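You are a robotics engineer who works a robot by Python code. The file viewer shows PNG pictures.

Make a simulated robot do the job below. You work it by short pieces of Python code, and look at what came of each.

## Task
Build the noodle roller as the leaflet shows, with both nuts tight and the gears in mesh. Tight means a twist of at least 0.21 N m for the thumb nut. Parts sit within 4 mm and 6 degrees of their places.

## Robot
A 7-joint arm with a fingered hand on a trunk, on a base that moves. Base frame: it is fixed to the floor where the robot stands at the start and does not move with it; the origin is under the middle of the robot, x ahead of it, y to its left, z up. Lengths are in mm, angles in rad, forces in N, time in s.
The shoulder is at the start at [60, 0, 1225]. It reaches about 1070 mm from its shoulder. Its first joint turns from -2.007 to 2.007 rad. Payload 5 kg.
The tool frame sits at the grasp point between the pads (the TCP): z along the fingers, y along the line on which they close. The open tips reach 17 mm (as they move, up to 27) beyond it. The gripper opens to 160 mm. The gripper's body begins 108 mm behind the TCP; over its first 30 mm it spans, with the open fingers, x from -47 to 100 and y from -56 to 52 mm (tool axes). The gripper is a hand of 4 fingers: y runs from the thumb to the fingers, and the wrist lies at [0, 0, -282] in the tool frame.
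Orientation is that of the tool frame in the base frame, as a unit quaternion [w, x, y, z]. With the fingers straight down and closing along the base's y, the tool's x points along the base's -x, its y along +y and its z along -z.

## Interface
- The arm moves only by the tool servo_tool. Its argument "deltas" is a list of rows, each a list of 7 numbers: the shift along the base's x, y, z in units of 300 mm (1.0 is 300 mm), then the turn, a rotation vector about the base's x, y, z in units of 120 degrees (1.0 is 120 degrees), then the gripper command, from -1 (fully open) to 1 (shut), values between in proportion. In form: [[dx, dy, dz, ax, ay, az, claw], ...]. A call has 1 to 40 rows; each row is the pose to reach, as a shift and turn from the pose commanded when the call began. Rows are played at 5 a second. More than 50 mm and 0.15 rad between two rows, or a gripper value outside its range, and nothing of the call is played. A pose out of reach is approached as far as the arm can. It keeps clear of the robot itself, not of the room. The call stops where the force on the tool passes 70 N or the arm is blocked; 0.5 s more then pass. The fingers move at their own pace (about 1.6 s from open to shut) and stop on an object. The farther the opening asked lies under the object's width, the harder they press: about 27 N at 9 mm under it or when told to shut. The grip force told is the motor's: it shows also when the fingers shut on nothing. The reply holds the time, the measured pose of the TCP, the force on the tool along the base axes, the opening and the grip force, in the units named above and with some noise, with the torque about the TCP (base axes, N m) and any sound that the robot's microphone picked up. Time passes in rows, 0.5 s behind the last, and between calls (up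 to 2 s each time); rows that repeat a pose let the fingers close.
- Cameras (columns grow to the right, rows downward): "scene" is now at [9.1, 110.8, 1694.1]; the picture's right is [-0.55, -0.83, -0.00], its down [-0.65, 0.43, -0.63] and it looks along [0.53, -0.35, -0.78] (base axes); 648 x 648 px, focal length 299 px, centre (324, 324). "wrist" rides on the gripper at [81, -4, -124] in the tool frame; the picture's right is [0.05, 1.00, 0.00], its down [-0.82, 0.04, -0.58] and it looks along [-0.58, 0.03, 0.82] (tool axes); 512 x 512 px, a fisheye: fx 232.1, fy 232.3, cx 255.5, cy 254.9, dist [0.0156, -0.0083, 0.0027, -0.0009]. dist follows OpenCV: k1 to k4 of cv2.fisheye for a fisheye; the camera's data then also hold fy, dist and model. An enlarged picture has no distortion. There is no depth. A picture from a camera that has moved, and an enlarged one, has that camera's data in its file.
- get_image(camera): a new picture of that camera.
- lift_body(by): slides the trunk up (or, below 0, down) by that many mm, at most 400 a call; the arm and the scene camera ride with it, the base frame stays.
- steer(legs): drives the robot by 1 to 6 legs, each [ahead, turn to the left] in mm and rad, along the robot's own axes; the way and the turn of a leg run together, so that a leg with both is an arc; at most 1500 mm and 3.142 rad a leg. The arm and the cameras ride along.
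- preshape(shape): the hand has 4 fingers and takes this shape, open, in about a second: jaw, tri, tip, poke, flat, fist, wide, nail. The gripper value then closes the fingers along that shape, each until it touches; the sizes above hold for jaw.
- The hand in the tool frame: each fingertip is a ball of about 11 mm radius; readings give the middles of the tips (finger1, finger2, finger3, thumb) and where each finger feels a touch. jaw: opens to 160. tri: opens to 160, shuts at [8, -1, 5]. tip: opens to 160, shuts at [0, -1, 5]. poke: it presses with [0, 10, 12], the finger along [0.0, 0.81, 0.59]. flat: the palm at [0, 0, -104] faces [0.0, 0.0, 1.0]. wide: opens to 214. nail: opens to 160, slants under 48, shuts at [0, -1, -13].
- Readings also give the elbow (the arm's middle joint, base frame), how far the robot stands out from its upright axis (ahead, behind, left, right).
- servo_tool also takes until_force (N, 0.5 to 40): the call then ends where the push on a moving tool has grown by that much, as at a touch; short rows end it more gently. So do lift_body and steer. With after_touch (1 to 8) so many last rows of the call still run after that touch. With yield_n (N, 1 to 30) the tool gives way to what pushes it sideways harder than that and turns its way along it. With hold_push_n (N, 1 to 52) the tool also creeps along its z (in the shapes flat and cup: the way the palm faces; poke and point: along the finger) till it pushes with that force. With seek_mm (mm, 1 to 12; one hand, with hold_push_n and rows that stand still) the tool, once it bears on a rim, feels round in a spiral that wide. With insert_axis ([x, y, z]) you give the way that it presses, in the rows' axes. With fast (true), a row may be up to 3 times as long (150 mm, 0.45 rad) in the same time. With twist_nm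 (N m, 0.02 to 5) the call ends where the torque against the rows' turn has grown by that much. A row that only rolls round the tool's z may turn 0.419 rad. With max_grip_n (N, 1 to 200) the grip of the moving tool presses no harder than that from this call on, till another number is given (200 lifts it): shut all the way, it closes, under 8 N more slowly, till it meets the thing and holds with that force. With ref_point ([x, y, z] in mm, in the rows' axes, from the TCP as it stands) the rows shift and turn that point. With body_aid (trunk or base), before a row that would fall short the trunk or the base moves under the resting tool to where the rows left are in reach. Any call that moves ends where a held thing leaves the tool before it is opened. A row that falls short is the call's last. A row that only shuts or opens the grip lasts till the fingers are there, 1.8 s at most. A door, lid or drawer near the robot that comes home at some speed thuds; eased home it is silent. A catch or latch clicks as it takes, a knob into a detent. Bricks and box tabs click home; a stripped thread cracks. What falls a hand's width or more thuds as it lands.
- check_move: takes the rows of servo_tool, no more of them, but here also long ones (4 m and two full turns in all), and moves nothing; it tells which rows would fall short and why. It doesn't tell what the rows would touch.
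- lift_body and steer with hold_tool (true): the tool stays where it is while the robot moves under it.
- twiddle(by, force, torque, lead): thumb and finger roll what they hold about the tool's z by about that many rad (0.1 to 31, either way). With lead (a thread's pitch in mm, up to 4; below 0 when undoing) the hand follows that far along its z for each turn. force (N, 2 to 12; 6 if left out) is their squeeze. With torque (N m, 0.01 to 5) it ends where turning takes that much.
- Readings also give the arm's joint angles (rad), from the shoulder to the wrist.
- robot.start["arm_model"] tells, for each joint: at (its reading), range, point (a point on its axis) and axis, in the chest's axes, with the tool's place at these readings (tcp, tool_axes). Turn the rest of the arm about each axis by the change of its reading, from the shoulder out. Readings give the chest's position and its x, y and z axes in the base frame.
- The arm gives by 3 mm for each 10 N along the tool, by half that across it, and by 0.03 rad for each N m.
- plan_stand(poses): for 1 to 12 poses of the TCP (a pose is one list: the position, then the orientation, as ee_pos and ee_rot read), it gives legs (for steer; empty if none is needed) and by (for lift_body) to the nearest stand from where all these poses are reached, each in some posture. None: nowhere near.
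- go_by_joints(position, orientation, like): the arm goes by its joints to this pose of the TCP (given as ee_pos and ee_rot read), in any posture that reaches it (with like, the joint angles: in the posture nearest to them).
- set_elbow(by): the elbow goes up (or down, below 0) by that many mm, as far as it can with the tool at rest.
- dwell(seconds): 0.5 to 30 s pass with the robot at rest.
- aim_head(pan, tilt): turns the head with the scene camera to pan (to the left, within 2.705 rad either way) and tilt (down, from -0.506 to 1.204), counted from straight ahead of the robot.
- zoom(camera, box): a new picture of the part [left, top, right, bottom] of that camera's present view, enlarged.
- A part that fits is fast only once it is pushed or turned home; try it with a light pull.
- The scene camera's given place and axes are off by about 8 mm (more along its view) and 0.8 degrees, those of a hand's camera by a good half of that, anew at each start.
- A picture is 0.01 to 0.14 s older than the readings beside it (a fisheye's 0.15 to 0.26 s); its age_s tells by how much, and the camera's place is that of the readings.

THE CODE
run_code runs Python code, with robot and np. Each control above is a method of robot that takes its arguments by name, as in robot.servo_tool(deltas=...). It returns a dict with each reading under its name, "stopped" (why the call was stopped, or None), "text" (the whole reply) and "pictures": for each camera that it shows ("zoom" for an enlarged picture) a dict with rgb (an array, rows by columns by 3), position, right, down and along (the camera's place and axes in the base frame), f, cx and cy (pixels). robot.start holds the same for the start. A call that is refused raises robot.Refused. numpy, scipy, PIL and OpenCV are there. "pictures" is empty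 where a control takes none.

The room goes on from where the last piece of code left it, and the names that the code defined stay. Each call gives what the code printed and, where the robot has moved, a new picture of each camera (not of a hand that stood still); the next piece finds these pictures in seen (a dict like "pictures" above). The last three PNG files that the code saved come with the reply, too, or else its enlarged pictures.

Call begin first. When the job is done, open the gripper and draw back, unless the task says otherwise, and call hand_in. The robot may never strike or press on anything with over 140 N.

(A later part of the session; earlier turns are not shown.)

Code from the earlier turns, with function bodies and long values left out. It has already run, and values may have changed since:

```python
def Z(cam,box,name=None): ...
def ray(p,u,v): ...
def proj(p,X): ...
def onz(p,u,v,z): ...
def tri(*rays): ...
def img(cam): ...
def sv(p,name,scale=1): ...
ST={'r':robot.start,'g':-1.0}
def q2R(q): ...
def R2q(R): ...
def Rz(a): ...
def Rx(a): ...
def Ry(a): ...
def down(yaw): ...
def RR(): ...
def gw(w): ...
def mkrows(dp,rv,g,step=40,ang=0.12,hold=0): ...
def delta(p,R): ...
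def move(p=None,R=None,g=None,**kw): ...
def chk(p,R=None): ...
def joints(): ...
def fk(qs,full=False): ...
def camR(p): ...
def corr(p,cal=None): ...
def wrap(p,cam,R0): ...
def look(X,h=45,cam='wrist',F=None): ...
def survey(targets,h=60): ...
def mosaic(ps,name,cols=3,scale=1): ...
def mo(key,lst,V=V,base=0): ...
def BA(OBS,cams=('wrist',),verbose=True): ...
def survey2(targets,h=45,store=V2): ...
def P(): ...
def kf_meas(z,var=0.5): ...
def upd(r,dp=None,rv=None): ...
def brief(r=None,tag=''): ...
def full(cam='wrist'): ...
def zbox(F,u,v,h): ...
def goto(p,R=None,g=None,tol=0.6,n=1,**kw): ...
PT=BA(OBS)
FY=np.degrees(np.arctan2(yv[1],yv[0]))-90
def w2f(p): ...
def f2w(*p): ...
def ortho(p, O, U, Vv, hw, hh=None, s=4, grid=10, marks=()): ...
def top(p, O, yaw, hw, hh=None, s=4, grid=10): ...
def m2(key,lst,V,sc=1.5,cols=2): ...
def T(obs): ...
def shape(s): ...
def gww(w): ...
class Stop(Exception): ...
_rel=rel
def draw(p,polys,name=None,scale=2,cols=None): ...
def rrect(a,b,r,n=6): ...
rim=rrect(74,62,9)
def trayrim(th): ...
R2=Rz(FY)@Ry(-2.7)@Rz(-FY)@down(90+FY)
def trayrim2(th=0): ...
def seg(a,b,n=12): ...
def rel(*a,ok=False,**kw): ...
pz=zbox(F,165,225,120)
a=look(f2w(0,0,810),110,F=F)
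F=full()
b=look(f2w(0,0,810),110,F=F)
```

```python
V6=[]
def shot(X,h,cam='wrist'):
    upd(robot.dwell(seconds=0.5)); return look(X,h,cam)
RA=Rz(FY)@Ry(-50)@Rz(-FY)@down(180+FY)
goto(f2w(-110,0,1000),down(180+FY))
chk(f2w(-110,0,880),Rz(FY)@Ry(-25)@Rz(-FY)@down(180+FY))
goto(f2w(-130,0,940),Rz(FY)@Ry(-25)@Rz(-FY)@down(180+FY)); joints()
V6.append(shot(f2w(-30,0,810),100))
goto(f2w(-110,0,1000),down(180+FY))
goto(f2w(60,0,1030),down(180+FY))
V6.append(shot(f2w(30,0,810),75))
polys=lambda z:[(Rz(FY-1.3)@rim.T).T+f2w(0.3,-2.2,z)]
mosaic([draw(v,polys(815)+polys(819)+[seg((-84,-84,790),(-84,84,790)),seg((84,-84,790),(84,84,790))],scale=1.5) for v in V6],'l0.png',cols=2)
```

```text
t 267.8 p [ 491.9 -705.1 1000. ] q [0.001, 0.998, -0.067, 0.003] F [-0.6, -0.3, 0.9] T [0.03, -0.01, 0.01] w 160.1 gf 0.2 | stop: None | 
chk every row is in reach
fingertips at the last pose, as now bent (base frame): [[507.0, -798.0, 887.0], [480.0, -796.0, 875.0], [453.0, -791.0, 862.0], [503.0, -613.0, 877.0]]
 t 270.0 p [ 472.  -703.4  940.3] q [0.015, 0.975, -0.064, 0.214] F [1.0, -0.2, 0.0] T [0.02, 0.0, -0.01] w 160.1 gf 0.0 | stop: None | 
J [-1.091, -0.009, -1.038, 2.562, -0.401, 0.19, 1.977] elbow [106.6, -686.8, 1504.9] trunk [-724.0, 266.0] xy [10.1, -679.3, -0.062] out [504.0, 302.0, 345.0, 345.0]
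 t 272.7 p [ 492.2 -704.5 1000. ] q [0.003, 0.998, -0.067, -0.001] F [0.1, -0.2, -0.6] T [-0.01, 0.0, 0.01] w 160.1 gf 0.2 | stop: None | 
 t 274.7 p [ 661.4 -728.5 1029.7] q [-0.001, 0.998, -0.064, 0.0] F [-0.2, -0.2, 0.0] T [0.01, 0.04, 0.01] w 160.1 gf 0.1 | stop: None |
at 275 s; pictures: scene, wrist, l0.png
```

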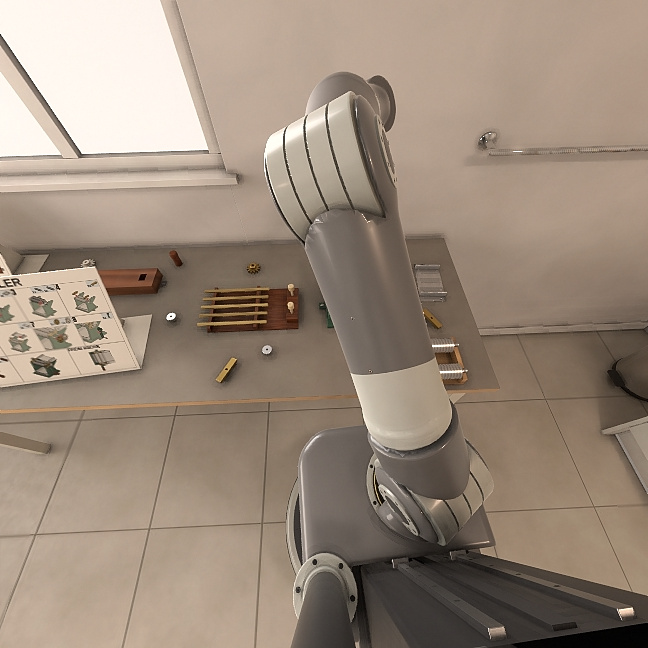

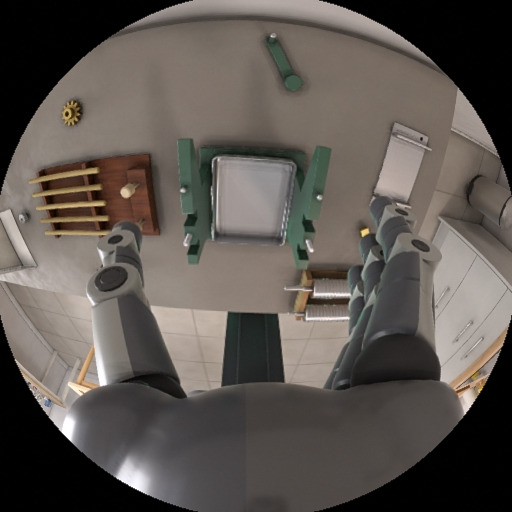

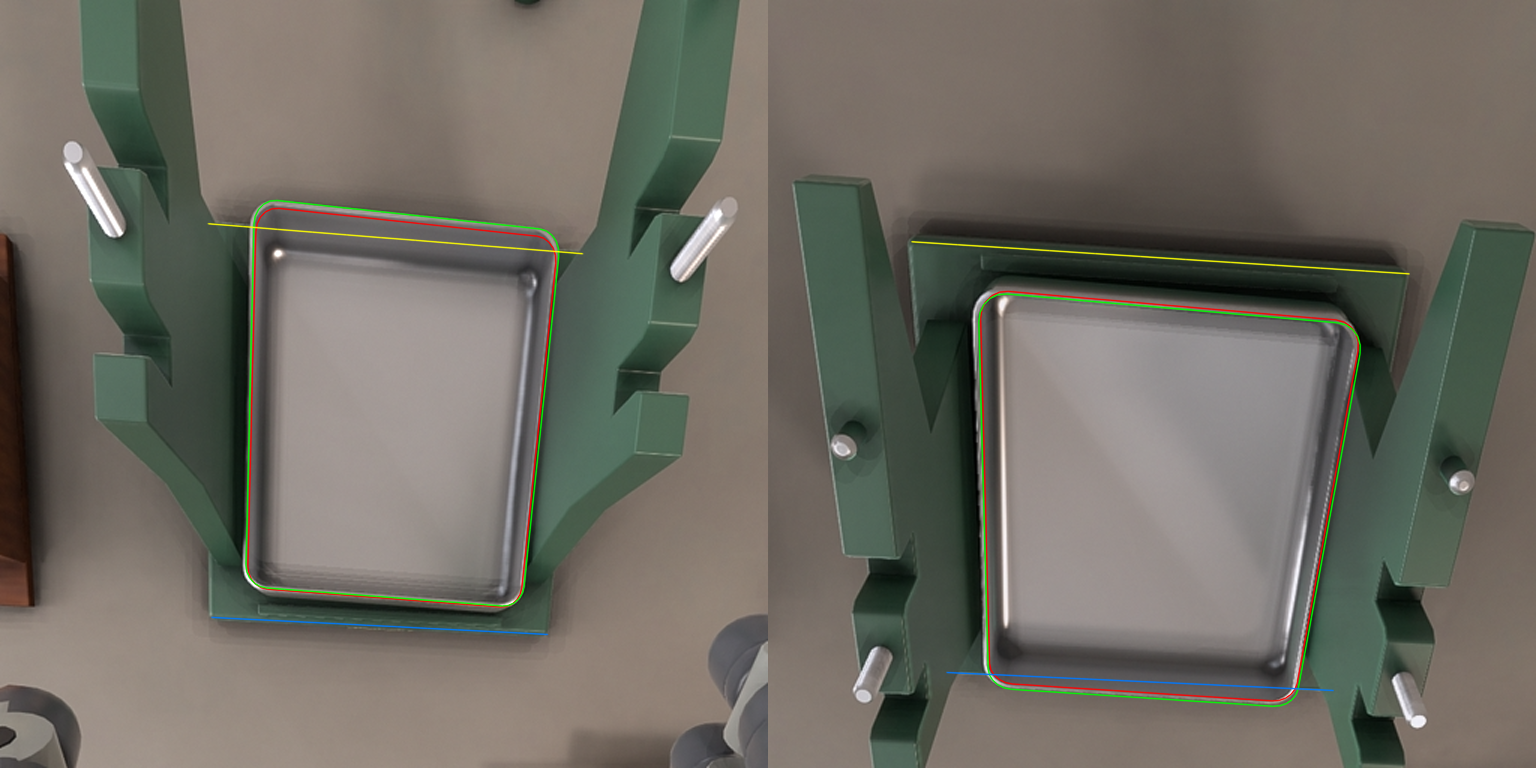

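```python
goto(f2w(-50,0,1030),down(180+FY))
r=upd(robot.steer(legs=[[-140,0]])); brief(); joints()
goto(f2w(-100,0,1010),down(180+FY))
chkL=shot(PT['studL'],42); chkR=look(PT['studR'],42)
V7=[]
for p,yaw in [((-260,-190,950),180),((-215,-270,940),270),((-215,-130,950),90)]:
    goto(f2w(p),down(yaw+FY)); joints()
    V7.append(shot(f2w(-217,-195,818),110))
mosaic([top(v,f2w(-217,-195,818),FY,125,70,s=5) for v in V7],'l0.png',cols=1,scale=0.8)
mosaic([top(chkL,PT['studL'],FY,15,s=12,grid=5),top(chkR,PT['studR'],FY,15,s=12,grid=5)],'l1.png',cols=2)
```

```text
t 277.2 p [ 552.  -713.5 1030.2] q [0.0, 0.998, -0.068, -0.003] F [1.1, -0.7, 0.1] T [0.02, 0.04, -0.01] w 160.1 gf 0.1 | stop: None | 
 t 278.8 p [ 414.6 -704.3 1031. ] q [0.0, 0.998, -0.069, -0.003] F [0.2, -0.3, -0.2] T [-0.04, -0.06, -0.04] w 160.1 gf 0.1 | stop: None | 
J [-0.813, 0.377, -0.972, 1.874, -0.003, 1.271, 0.99] elbow [71.8, -589.3, 1465.7] trunk [-725.0, 265.0] xy [-128.7, -670.8, -0.068] out [653.0, 302.0, 345.0, 345.0]
 t 280.4 p [ 502.1 -707.7 1010.2] q [0.001, 0.998, -0.068, 0.001] F [0.0, 0.9, -0.4] T [-0.01, -0.03, 0.0] w 160.1 gf 0.0 | stop: None | 
 t 283.3 p [ 318.5 -873.8  950. ] q [0.0, 0.998, -0.063, -0.001] F [-0.3, -0.6, -0.2] T [0.0, 0.04, -0.06] w 160.1 gf 0.1 | stop: None | 
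J [-0.433, 0.387, -0.963, 2.114, 0.162, 0.99, 0.579] elbow [99.4, -641.9, 1464.8] trunk [-725.0, 265.0] xy [-128.5, -670.8, -0.068] out [569.0, 302.0, 345.0, 345.0]
 t 287.8 p [ 351.8 -960.2  940.3] q [0.0, 0.752, 0.659, -0.001] F [-0.5, 0.3, 0.8] T [0.0, 0.0, 0.01] w 160.1 gf 0.1 | stop: None | 
J [0.12, 0.456, -0.496, 1.89, 0.003, 1.011, -0.958] elbow [124.5, -727.2, 1449.4] trunk [-725.0, 265.0] xy [-128.5, -670.8, -0.068] out [605.0, 302.0, 345.0, 345.0]
 t 294.7 p [ 370.5 -821.2  950.7] q [0.002, -0.66, 0.751, 0.0] F [1.1, -0.1, 0.2] T [-0.04, 0.0, 0.04] w 160.1 gf 0.2 | stop: None | 
J [-0.778, 0.754, -1.346, 2.033, 0.497, 1.286, 1.869] elbow [162.8, -523.1, 1390.6] trunk [-725.0, 265.0] xy [-128.5, -670.8, -0.068] out [618.0, 302.0, 345.0, 345.0]
at 295 s; pictures: scene, wrist, l0.png, l1.png
```

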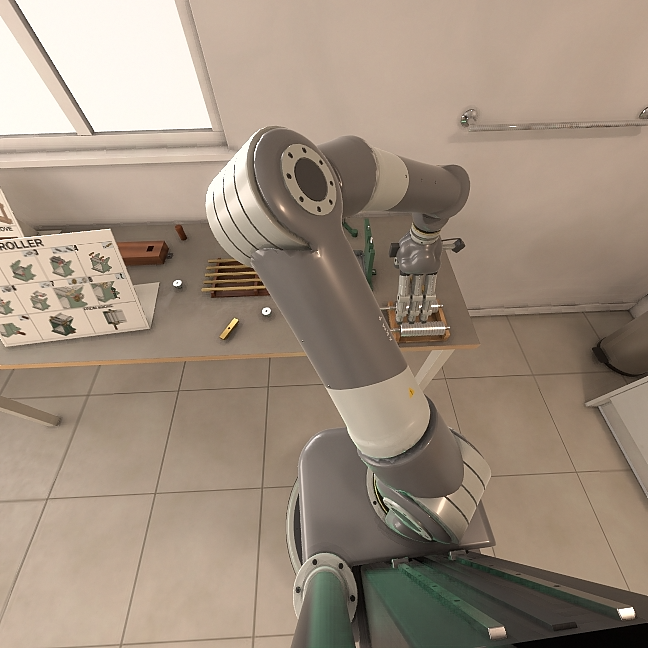

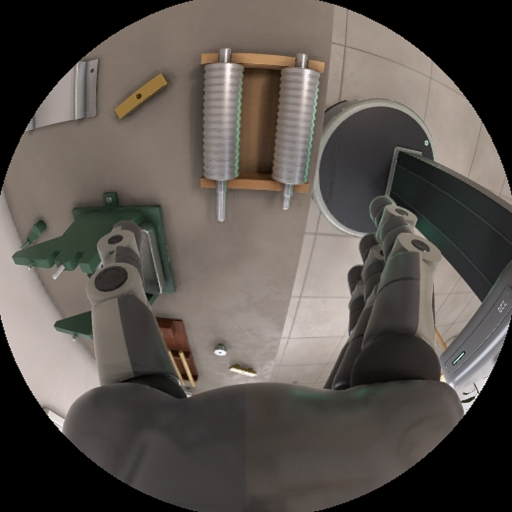

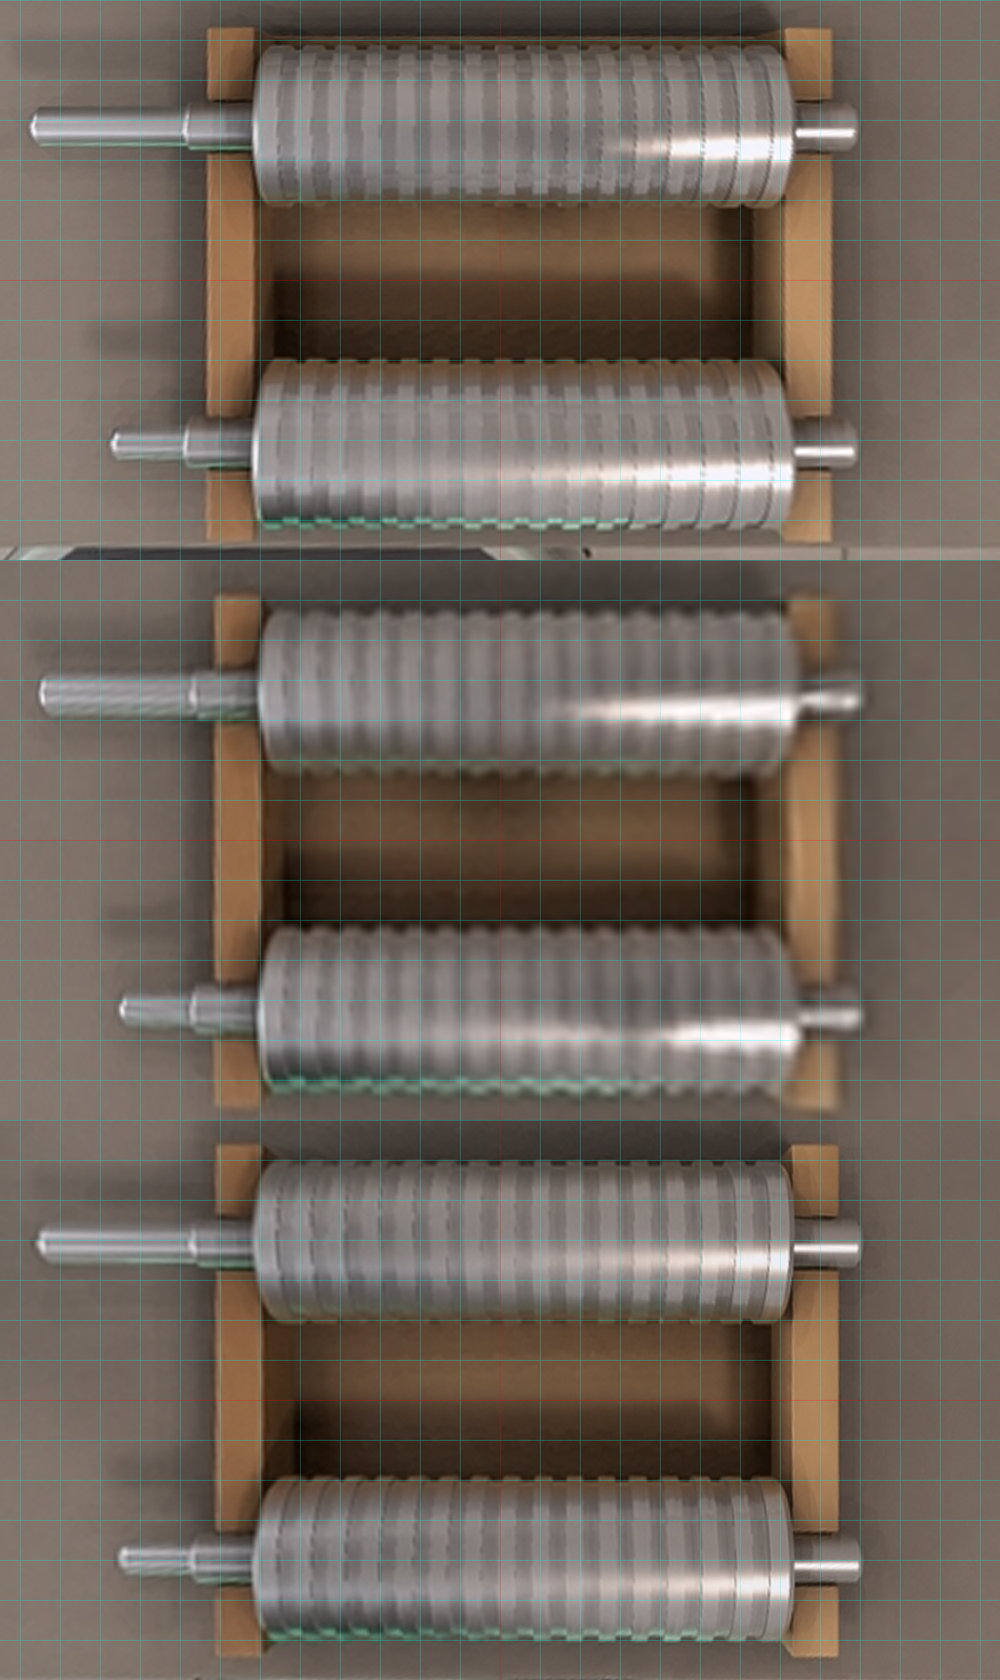

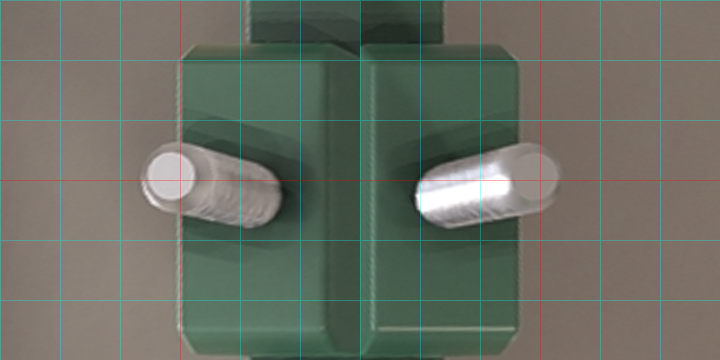

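```python
def Rf(tilt,yaw): return Rz(FY)@Ry(-tilt)@down(yaw)
def at(X,R,off): return np.array(X,float)-R@np.array(off,float)
def t2w(off): return P()+RR()@np.array(off,float)
def w2t(X): return RR().T@(np.array(X,float)-P())
Rg=Rf(15,270); off=[0,-1,2.0]
XS=f2w(-258.2,-201.2,818)
goto(f2w(-258,-201,930),Rf(0,180),g=gw(54),n=0)
goto(at(XS,Rg,[0,-1,70]),Rg); joints()
goto(at(XS,Rg,off),Rg,until_force=4,step=10)
r=rel(g=gw(44),hold=1); r=rel(g=gw(28),hold=5); print(r['fingertips'])
r=rel((0,0,6),step=2,hold=3); 
upd(robot.dwell(seconds=2)); brief()
```

```text
t 298.4 p [ 319.  -885.7  931.7] q [0.002, 0.998, -0.067, 0.001] F [0.0, -0.4, -0.5] T [0.05, -0.05, 0.02] w 54.9 gf 0.1 | stop: None | 
 t 302.5 p [ 302.2 -882.7  885.1] q [0.1, 0.746, 0.653, 0.089] F [0.1, 0.0, -0.1] T [0.0, 0.0, 0.0] w 55.1 gf 0.1 | stop: None | 
J [0.26, 0.253, -0.278, 2.389, 0.524, 0.377, -1.122] elbow [52.7, -727.9, 1478.6] trunk [-725.0, 265.0] xy [-128.5, -670.8, -0.068] out [513.0, 302.0, 345.0, 345.0]
 t 306.5 p [ 318.8 -885.9  820.1] q [0.1, 0.743, 0.657, 0.086] F [0.1, -0.1, -0.4] T [0.02, 0.01, 0.02] w 55.1 gf 0.0 | stop: None | 
 t 307.8 p [ 318.8 -885.9  820.1] q [0.1, 0.743, 0.657, 0.086] F [0.4, -1.0, 0.5] T [0.0, 0.04, -0.02] w 44.2 gf 0.0 | stop: None | mean force: [-0.08, 0.15, -0.35]
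 t 309.6 p [ 318.5 -886.   819.9] q [0.1, 0.743, 0.656, 0.085] F [-0.7, -0.4, 0.1] T [0.03, 0.03, -0.03] w 35.7 gf 23.4 | stop: None | mean force: [-0.4, 0.14, 0.17] ; touch: [[30.6, 19.0, 5.6], [0.3, 19.1, 5.8], [-30.4, 18.7, 4.7], [-0.6, -20.7, 3.5]]
[[29.8, 27.5, 5.4], [-0.3, 27.7, 5.6], [-30.2, 25.8, 5.3], [-0.1, -29.1, 5.0]]
 t 310.9 p [ 318.4 -885.7  825.4] q [0.101, 0.744, 0.655, 0.085] F [0.0, -0.3, -5.6] T [-0.02, -0.02, 0.04] w 35.1 gf 22.3 | stop: None | mean force: [-0.01, 0.09, -5.11] ; touch: [[30.4, 18.7, 5.6], [0.2, 19.8, 6.4], [-30.6, 19.7, 5.9], [-0.6, -21.1, 4.8]]
 t 312.9 p [ 318.4 -885.8  825.3] q [0.101, 0.744, 0.655, 0.085] F [-0.1, -0.3, -4.7] T [-0.02, -0.04, 0.03] w 35.1 gf 21.6 | stop: None | mean force: [-0.05, -0.12, -5.33] ; touch: [[30.3, 19.7, 5.8], [0.8, 18.9, 5.5], [-30.0, 19.5, 6.6], [-0.2, -20.9, 5.8]]
at 313 s; pictures: scene, wrist
```

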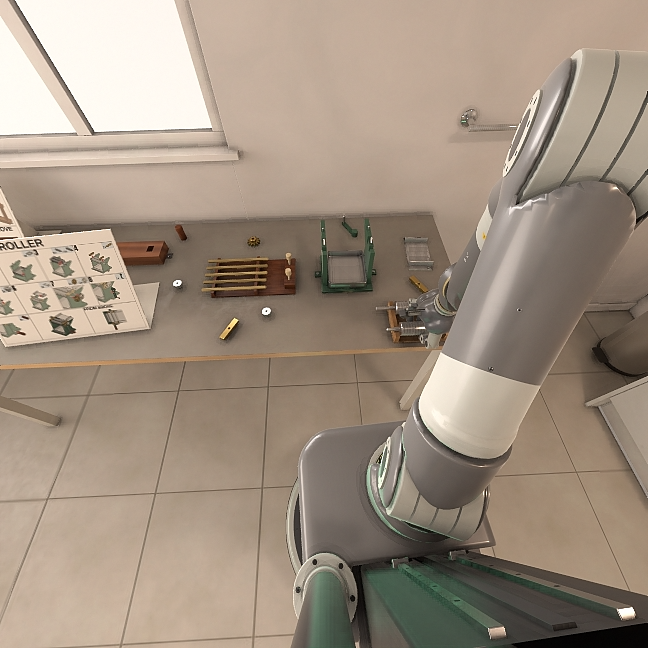

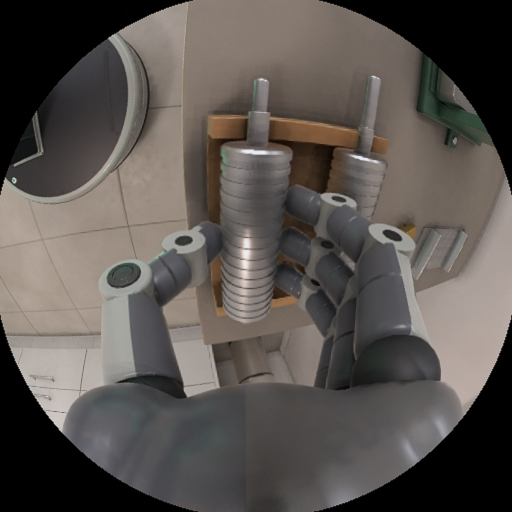

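```python
a=zbox(full(),258,110,45)
upd(robot.dwell(seconds=10)); brief(); print(ST['r']['fingertips'])
b=zbox(full(),258,110,45)
mosaic([a,b],'l0.png',cols=2)
```

```text
t 322.9 p [ 318.3 -885.9  825.2] q [0.101, 0.744, 0.655, 0.085] F [0.1, -0.1, -4.9] T [0.0, 0.01, 0.01] w 35.1 gf 21.9 | stop: None | mean force: [-0.07, -0.03, -5.17] ; touch: [[30.7, 18.6, 6.0], [-0.1, 18.8, 4.9], [-29.9, 19.1, 6.0], [-0.7, -21.5, 4.7]]
[[30.0, 27.1, 6.2], [-0.3, 27.7, 5.6], [-30.2, 25.8, 5.3], [-0.4, -30.2, 3.7]]
at 323 s; pictures: scene, wrist, l0.png
```

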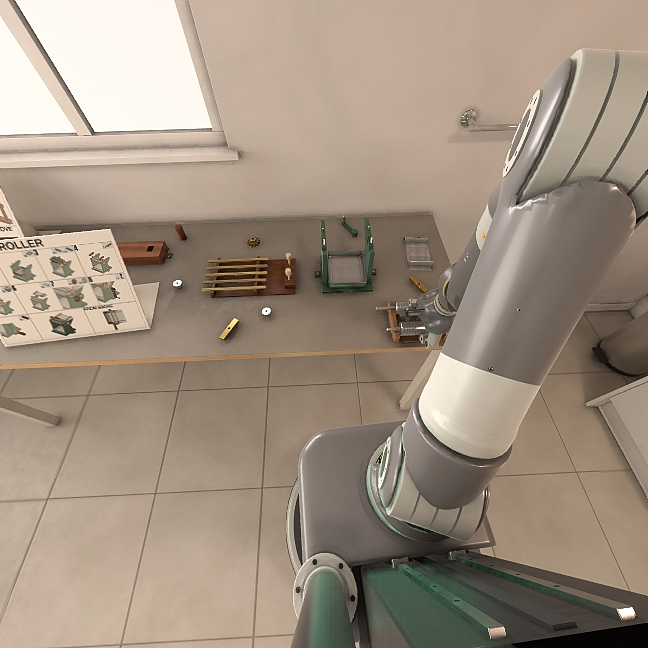

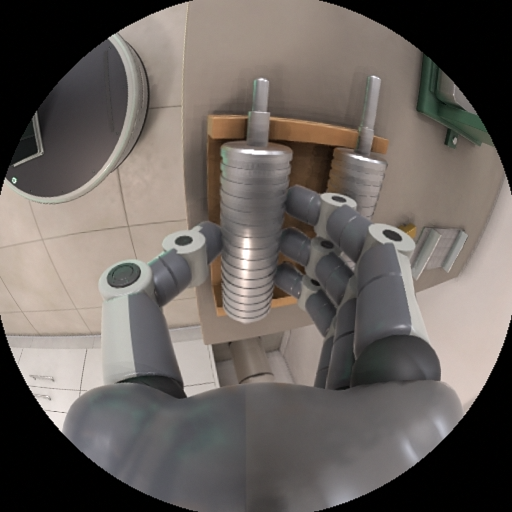

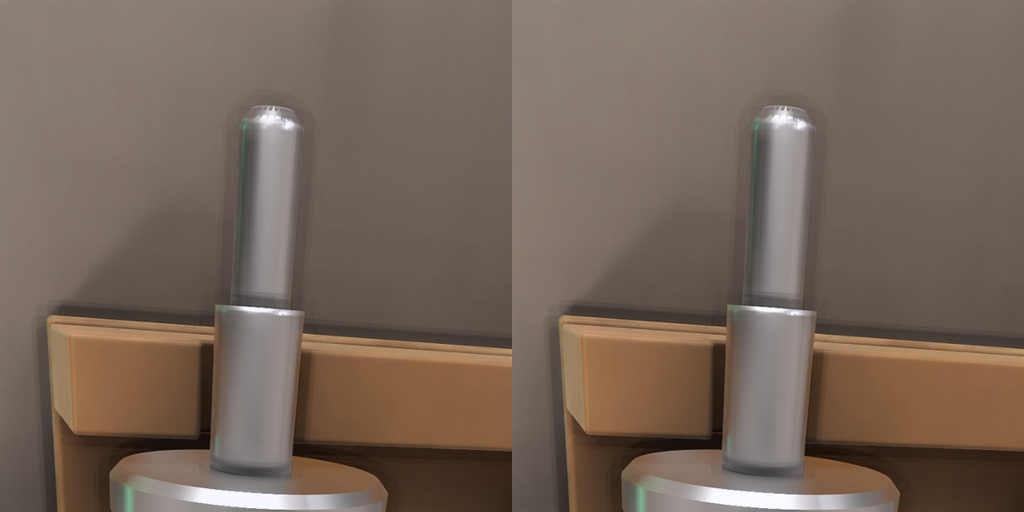

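```python
rel((0,0,-5.5),step=1.5,until_force=7,ok=True)
rel(g=gw(50),hold=3)
goto(at(XS,Rg,[0,-1,-4.0]),Rg,until_force=4,step=3)
r=rel(g=gw(40),hold=1); r=rel(g=gw(22),hold=5); print(r['fingertips'])
r=rel((0,0,6),step=2,hold=3); 
upd(robot.dwell(seconds=2)); brief(); print(ST['r']['fingertips'])
def circ(c,ax,r,n=40):
    ax=np.array(ax,float);ax/=np.linalg.norm(ax);u=np.cross(ax,[0.3,0.5,0.8]);u/=np.linalg.norm(u);v=np.cross(ax,u)
    t=np.linspace(0,2*np.pi,n)[:,None]; return np.array(c)+r*(np.cos(t)*u+np.sin(t)*v)
def rollerpolys(c,ax,long=False):
    ax=np.array(ax,float)
    return [circ(c+ax*65,ax,20),circ(c-ax*65,ax,20),circ(c+ax*84,ax,6),circ(c+ax*(122.5 if long else 102.4),ax,5 if long else 4),circ(c-ax*84,ax,6)]
F=full(); pz=zbox(F,258,200,135)
draw(pz,rollerpolys(t2w([0,-1,-4]),RR()[:,0]),'l0.png')
```

```text
t 324.0 p [ 318.5 -886.   820. ] q [0.101, 0.744, 0.655, 0.085] F [0.4, 0.4, -5.3] T [0.06, -0.01, 0.04] w 35.1 gf 21.7 | stop: None | touch: [[30.4, 19.3, 5.5], [-0.2, 19.4, 5.5], [-29.3, 19.2, 6.0], [-0.2, -20.8, 4.7]]
 t 326.1 p [ 318.5 -886.   820. ] q [0.101, 0.744, 0.655, 0.085] F [-0.3, 0.2, -0.5] T [0.04, 0.02, 0.0] w 49.4 gf 0.1 | stop: None | mean force: [-0.08, 0.07, 0.02]
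 t 327.7 p [ 320.6 -886.4  814.5] q [0.097, 0.745, 0.654, 0.087] F [0.1, -0.7, 0.1] T [-0.02, 0.03, -0.02] w 49.4 gf 0.0 | stop: None | 
 t 329.2 p [ 320.5 -886.6  814.6] q [0.098, 0.745, 0.654, 0.087] F [-0.3, 0.1, 0.2] T [-0.01, 0.01, -0.04] w 39.8 gf 0.2 | stop: None | mean force: [-1.15, 0.19, -0.53]
 t 331.0 p [ 320.8 -886.6  814.4] q [0.097, 0.745, 0.654, 0.087] F [-3.8, 0.5, -0.2] T [-0.03, -0.01, 0.02] w 35.3 gf 27.5 | stop: None | mean force: [-1.49, -0.01, 0.04] ; touch: [[29.6, 19.0, 4.9], [0.1, 18.9, 4.3], [-29.8, 19.0, 5.1], [-0.1, -20.9, 1.5]]
[[29.9, 26.3, 5.8], [-0.6, 27.4, 6.3], [-30.2, 26.7, 5.8], [0.3, -30.7, 3.8]]
 t 332.3 p [ 321.1 -886.4  820.3] q [0.097, 0.745, 0.654, 0.087] F [-0.4, 0.5, -4.5] T [0.01, 0.05, -0.02] w 35.2 gf 26.7 | stop: None | mean force: [-0.2, -0.09, -5.18] ; touch: [[30.0, 18.7, 4.9], [-0.5, 18.9, 4.9], [-29.9, 19.4, 4.9], [0.6, -20.2, 1.0]]
 t 334.3 p [ 321.1 -886.4  820.3] q [0.097, 0.745, 0.654, 0.087] F [0.3, -0.4, -4.4] T [0.01, -0.01, 0.04] w 35.2 gf 26.6 | stop: None | mean force: [0.08, 0.02, -4.97] ; touch: [[29.5, 19.1, 5.1], [0.0, 18.9, 4.6], [-29.2, 18.7, 5.2], [-0.2, -21.2, 1.3]]
[[29.9, 26.3, 5.8], [-0.6, 27.4, 6.3], [-30.2, 26.7, 5.8], [0.3, -30.7, 3.8]]
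at 334 s; pictures: scene, wrist, l0.png
```

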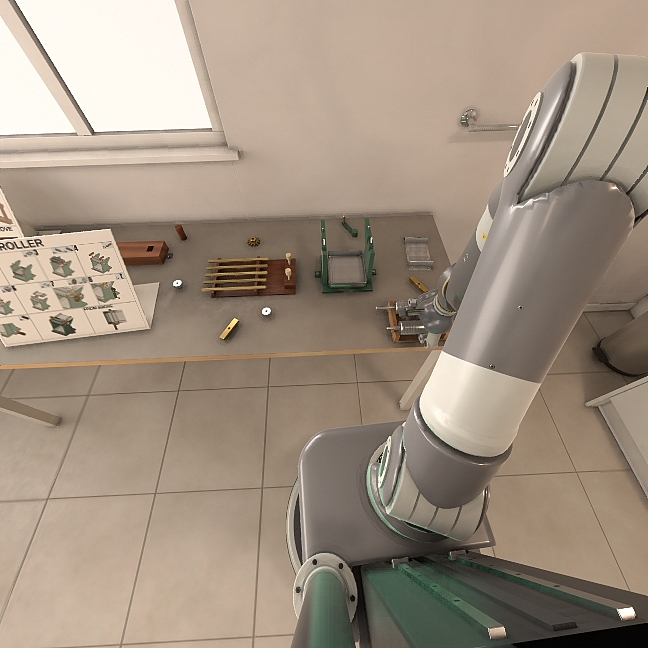

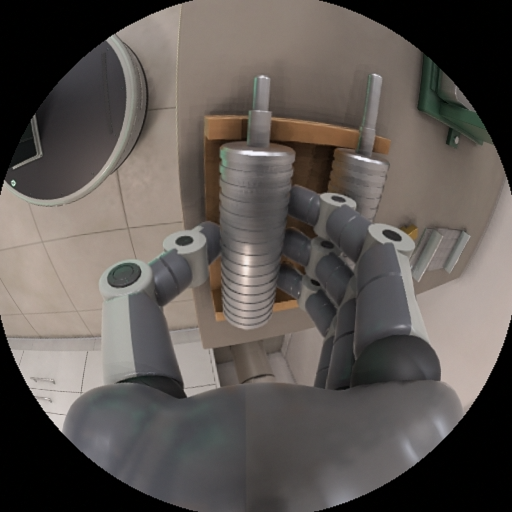

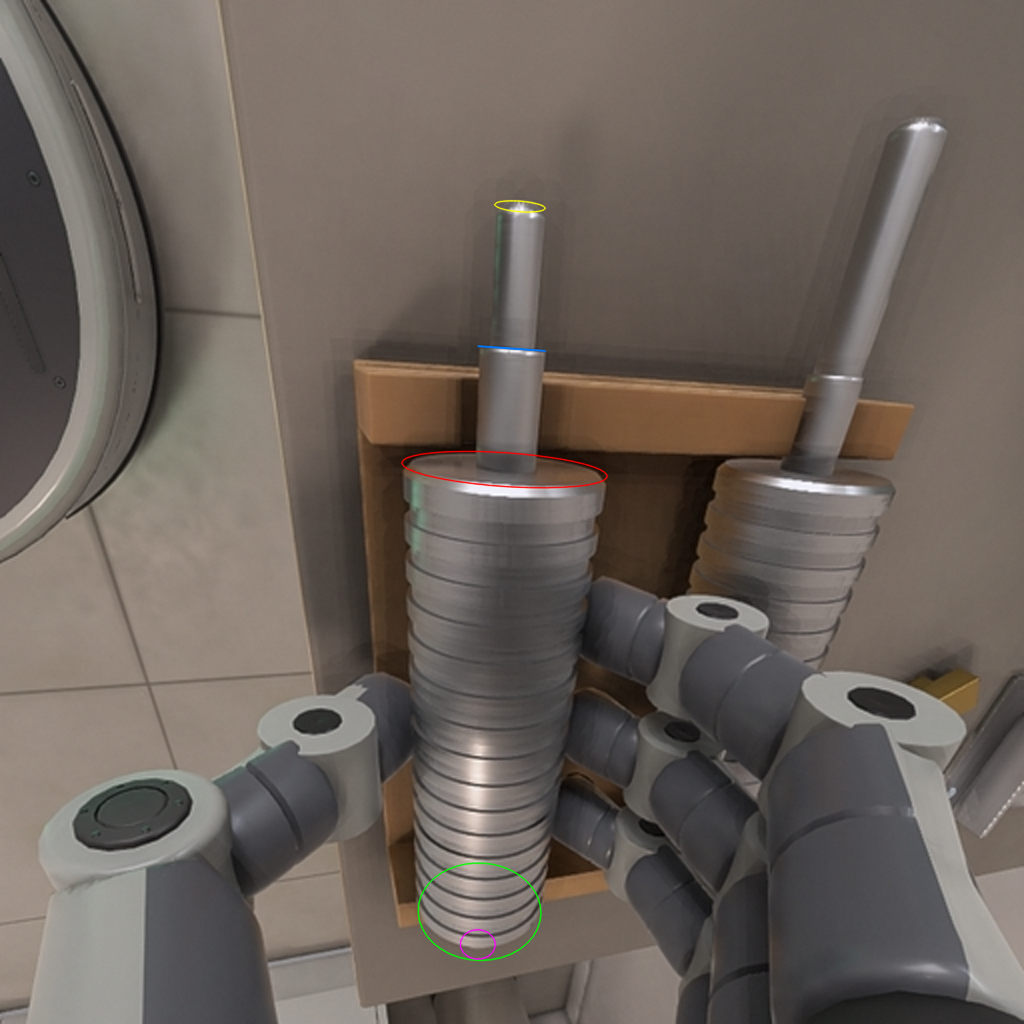

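```python
EASE={'on':False}
def mkrows(dp,rv,g,step=40,ang=0.12,hold=0):
    f=1.5 if EASE['on'] else 1
    n=int(max(1,np.ceil(f*np.linalg.norm(dp)/step),np.ceil(f*np.linalg.norm(rv)/ang)))
    s=np.arange(1,n+1)/n
    if EASE['on']: s=s*s*(3-2*s)
    rows=[[*(dp*t/300),*(rv*t/np.radians(120)),g] for t in s]
    rows+= [rows[-1]]*hold
    return [[float(x) for x in row] for row in rows]
EASE['on']=True
rel((0,0,40),step=6)
goto(f2w(-230,-180,1010),Rf(0,270),step=20,ang=0.08,n=0)
goto(f2w(-190,-110,1010),Rf(0,180),step=20,ang=0.1,n=0)
goto(f2w(-150,-40,1010),Rf(0,90),step=20,ang=0.1,n=0)
goto(f2w(20,0,985),Rf(0,90),step=20); joints()
upd(robot.dwell(seconds=0.5));F=full(); pz=zbox(F,258,200,135)
draw(pz,rollerpolys(t2w([0,-1,-1]),RR()[:,0]),'l0.png')
```

```text
t 336.6 p [ 321.  -886.2  860.6] q [0.097, 0.745, 0.654, 0.087] F [-0.4, -0.1, -6.2] T [-0.01, -0.01, -0.01] w 35.1 gf 27.6 | stop: None | touch: [[30.3, 19.2, 5.0], [0.3, 19.2, 4.5], [-29.2, 18.6, 4.9], [-0.1, -21.3, 1.0]]
 t 339.4 p [ 349.8 -870.7 1012.5] q [0.001, 0.753, 0.659, 0.0] F [0.4, 0.2, -6.1] T [-0.01, 0.0, 0.0] w 34.8 gf 26.9 | stop: None | touch: [[30.0, 18.9, 5.1], [0.0, 18.8, 5.0], [-30.1, 18.5, 4.6], [-0.1, -20.9, 2.2]]
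 t 344.6 p [ 398.  -802.3 1006.9] q [0.0, 0.998, -0.065, 0.0] F [-0.1, -0.7, -5.6] T [0.03, -0.01, -0.01] w 34.6 gf 26.8 | stop: None | touch: [[30.7, 19.1, 5.1], [-0.8, 18.7, 5.0], [-31.0, 17.9, 5.1], [0.0, -21.6, 0.6]]
 t 349.6 p [ 447.3 -739.6 1011.1] q [0.0, -0.659, 0.752, 0.0] F [0.2, 0.5, -5.1] T [0.0, -0.02, 0.01] w 34.1 gf 26.5 | stop: None | touch: [[30.1, 18.5, 4.6], [0.6, 19.2, 5.6], [-30.5, 18.7, 5.0], [0.7, -20.6, 1.8]]
 t 352.7 p [ 620.7 -722.5  985.3] q [-0.001, -0.659, 0.752, 0.0] F [0.8, -0.1, -5.3] T [-0.02, 0.01, -0.01] w 33.8 gf 27.0 | stop: None | touch: [[29.9, 18.2, 4.8], [-0.5, 17.9, 4.8], [-30.0, 17.9, 4.9], [-0.1, -21.4, 2.1]]
J [-0.469, 1.014, -1.012, 1.094, 0.302, 1.693, 2.293] elbow [255.5, -570.9, 1302.8] trunk [-725.0, 265.0] xy [-128.5, -670.8, -0.068] out [835.0, 302.0, 345.0, 345.0]
at 353 s; pictures: scene, wrist, l0.png
```

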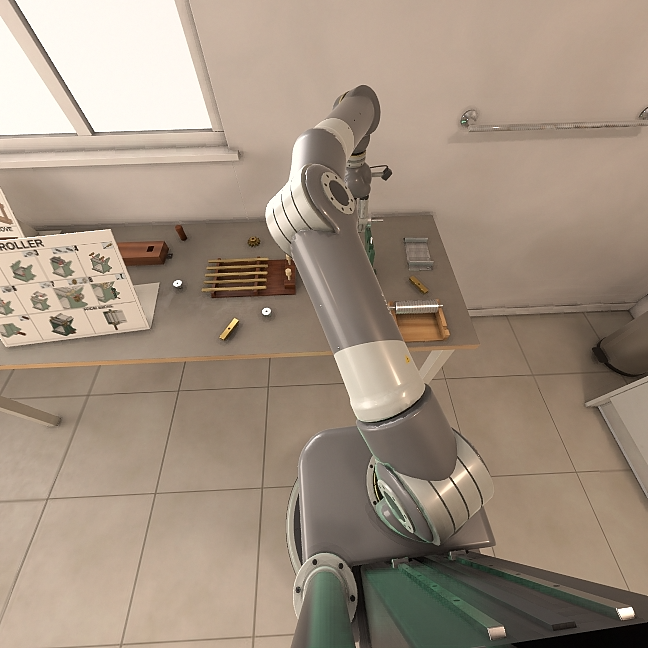

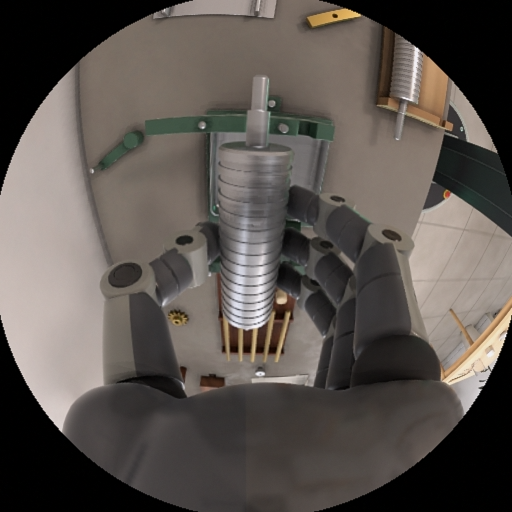

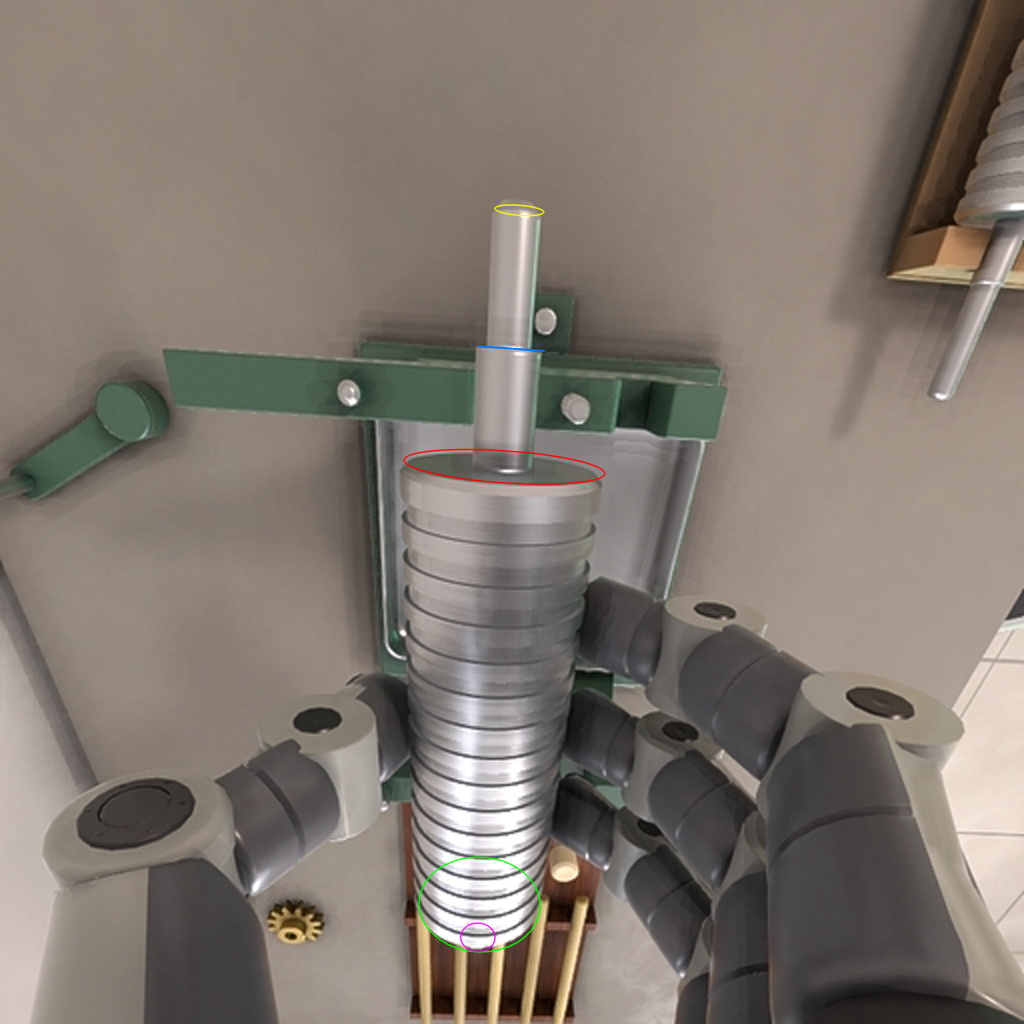

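```python
goto(f2w(19.4,0,942),Rf(0,90),step=10,until_force=4)
upd(robot.dwell(seconds=0.5));F=full(); pz=zbox(F,258,150,60); sv(pz,'l0.png',2)
EASE['on']=False
r=rel((0,0,-42),step=3,until_force=6,ok=True); print(w2f(P()))
upd(robot.dwell(seconds=1)); brief()
sv(zbox(full(),258,150,60),'l1.png',2)
```

```text
t 355.8 p [ 620.7 -722.4  941.9] q [0.0, -0.659, 0.752, 0.0] F [0.6, 0.7, -4.4] T [-0.03, 0.0, 0.01] w 33.8 gf 27.3 | stop: None | touch: [[29.4, 18.8, 5.9], [-0.5, 19.1, 4.4], [-29.9, 17.6, 4.9], [0.0, -21.3, 1.8]]
 t 359.9 p [ 620.5 -721.6  903.4] q [-0.001, -0.659, 0.752, -0.001] F [-0.5, 0.8, -4.2] T [-0.02, 0.02, 0.02] w 33.8 gf 26.5 | stop: stopped in row 14: the force on the tool changed by as much as was asked; the commanded pose now lies on the row's line, as far along as the tool got | touch: [[30.3, 17.8, 5.7], [0.4, 17.9, 4.3], [-29.7, 17.4, 4.8], [-0.1, -22.0, 2.5]] ; stopped in row 14: the force on the tool changed by as much as was asked; the commanded pose now lies on the row's line, as far along as the tool got
[ 19.489   1.061 903.4  ]
 t 360.9 p [ 620.6 -721.6  903.4] q [-0.001, -0.659, 0.752, -0.001] F [0.8, -0.3, -4.5] T [-0.06, 0.0, -0.03] w 33.8 gf 26.7 | stop: None | mean force: [0.13, 0.4, -4.3] ; touch: [[29.7, 17.9, 5.1], [-0.4, 17.2, 4.5], [-29.5, 17.9, 5.0], [-0.4, -22.6, 2.2]]
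at 361 s; pictures: scene, wrist, l0.png, l1.png
```

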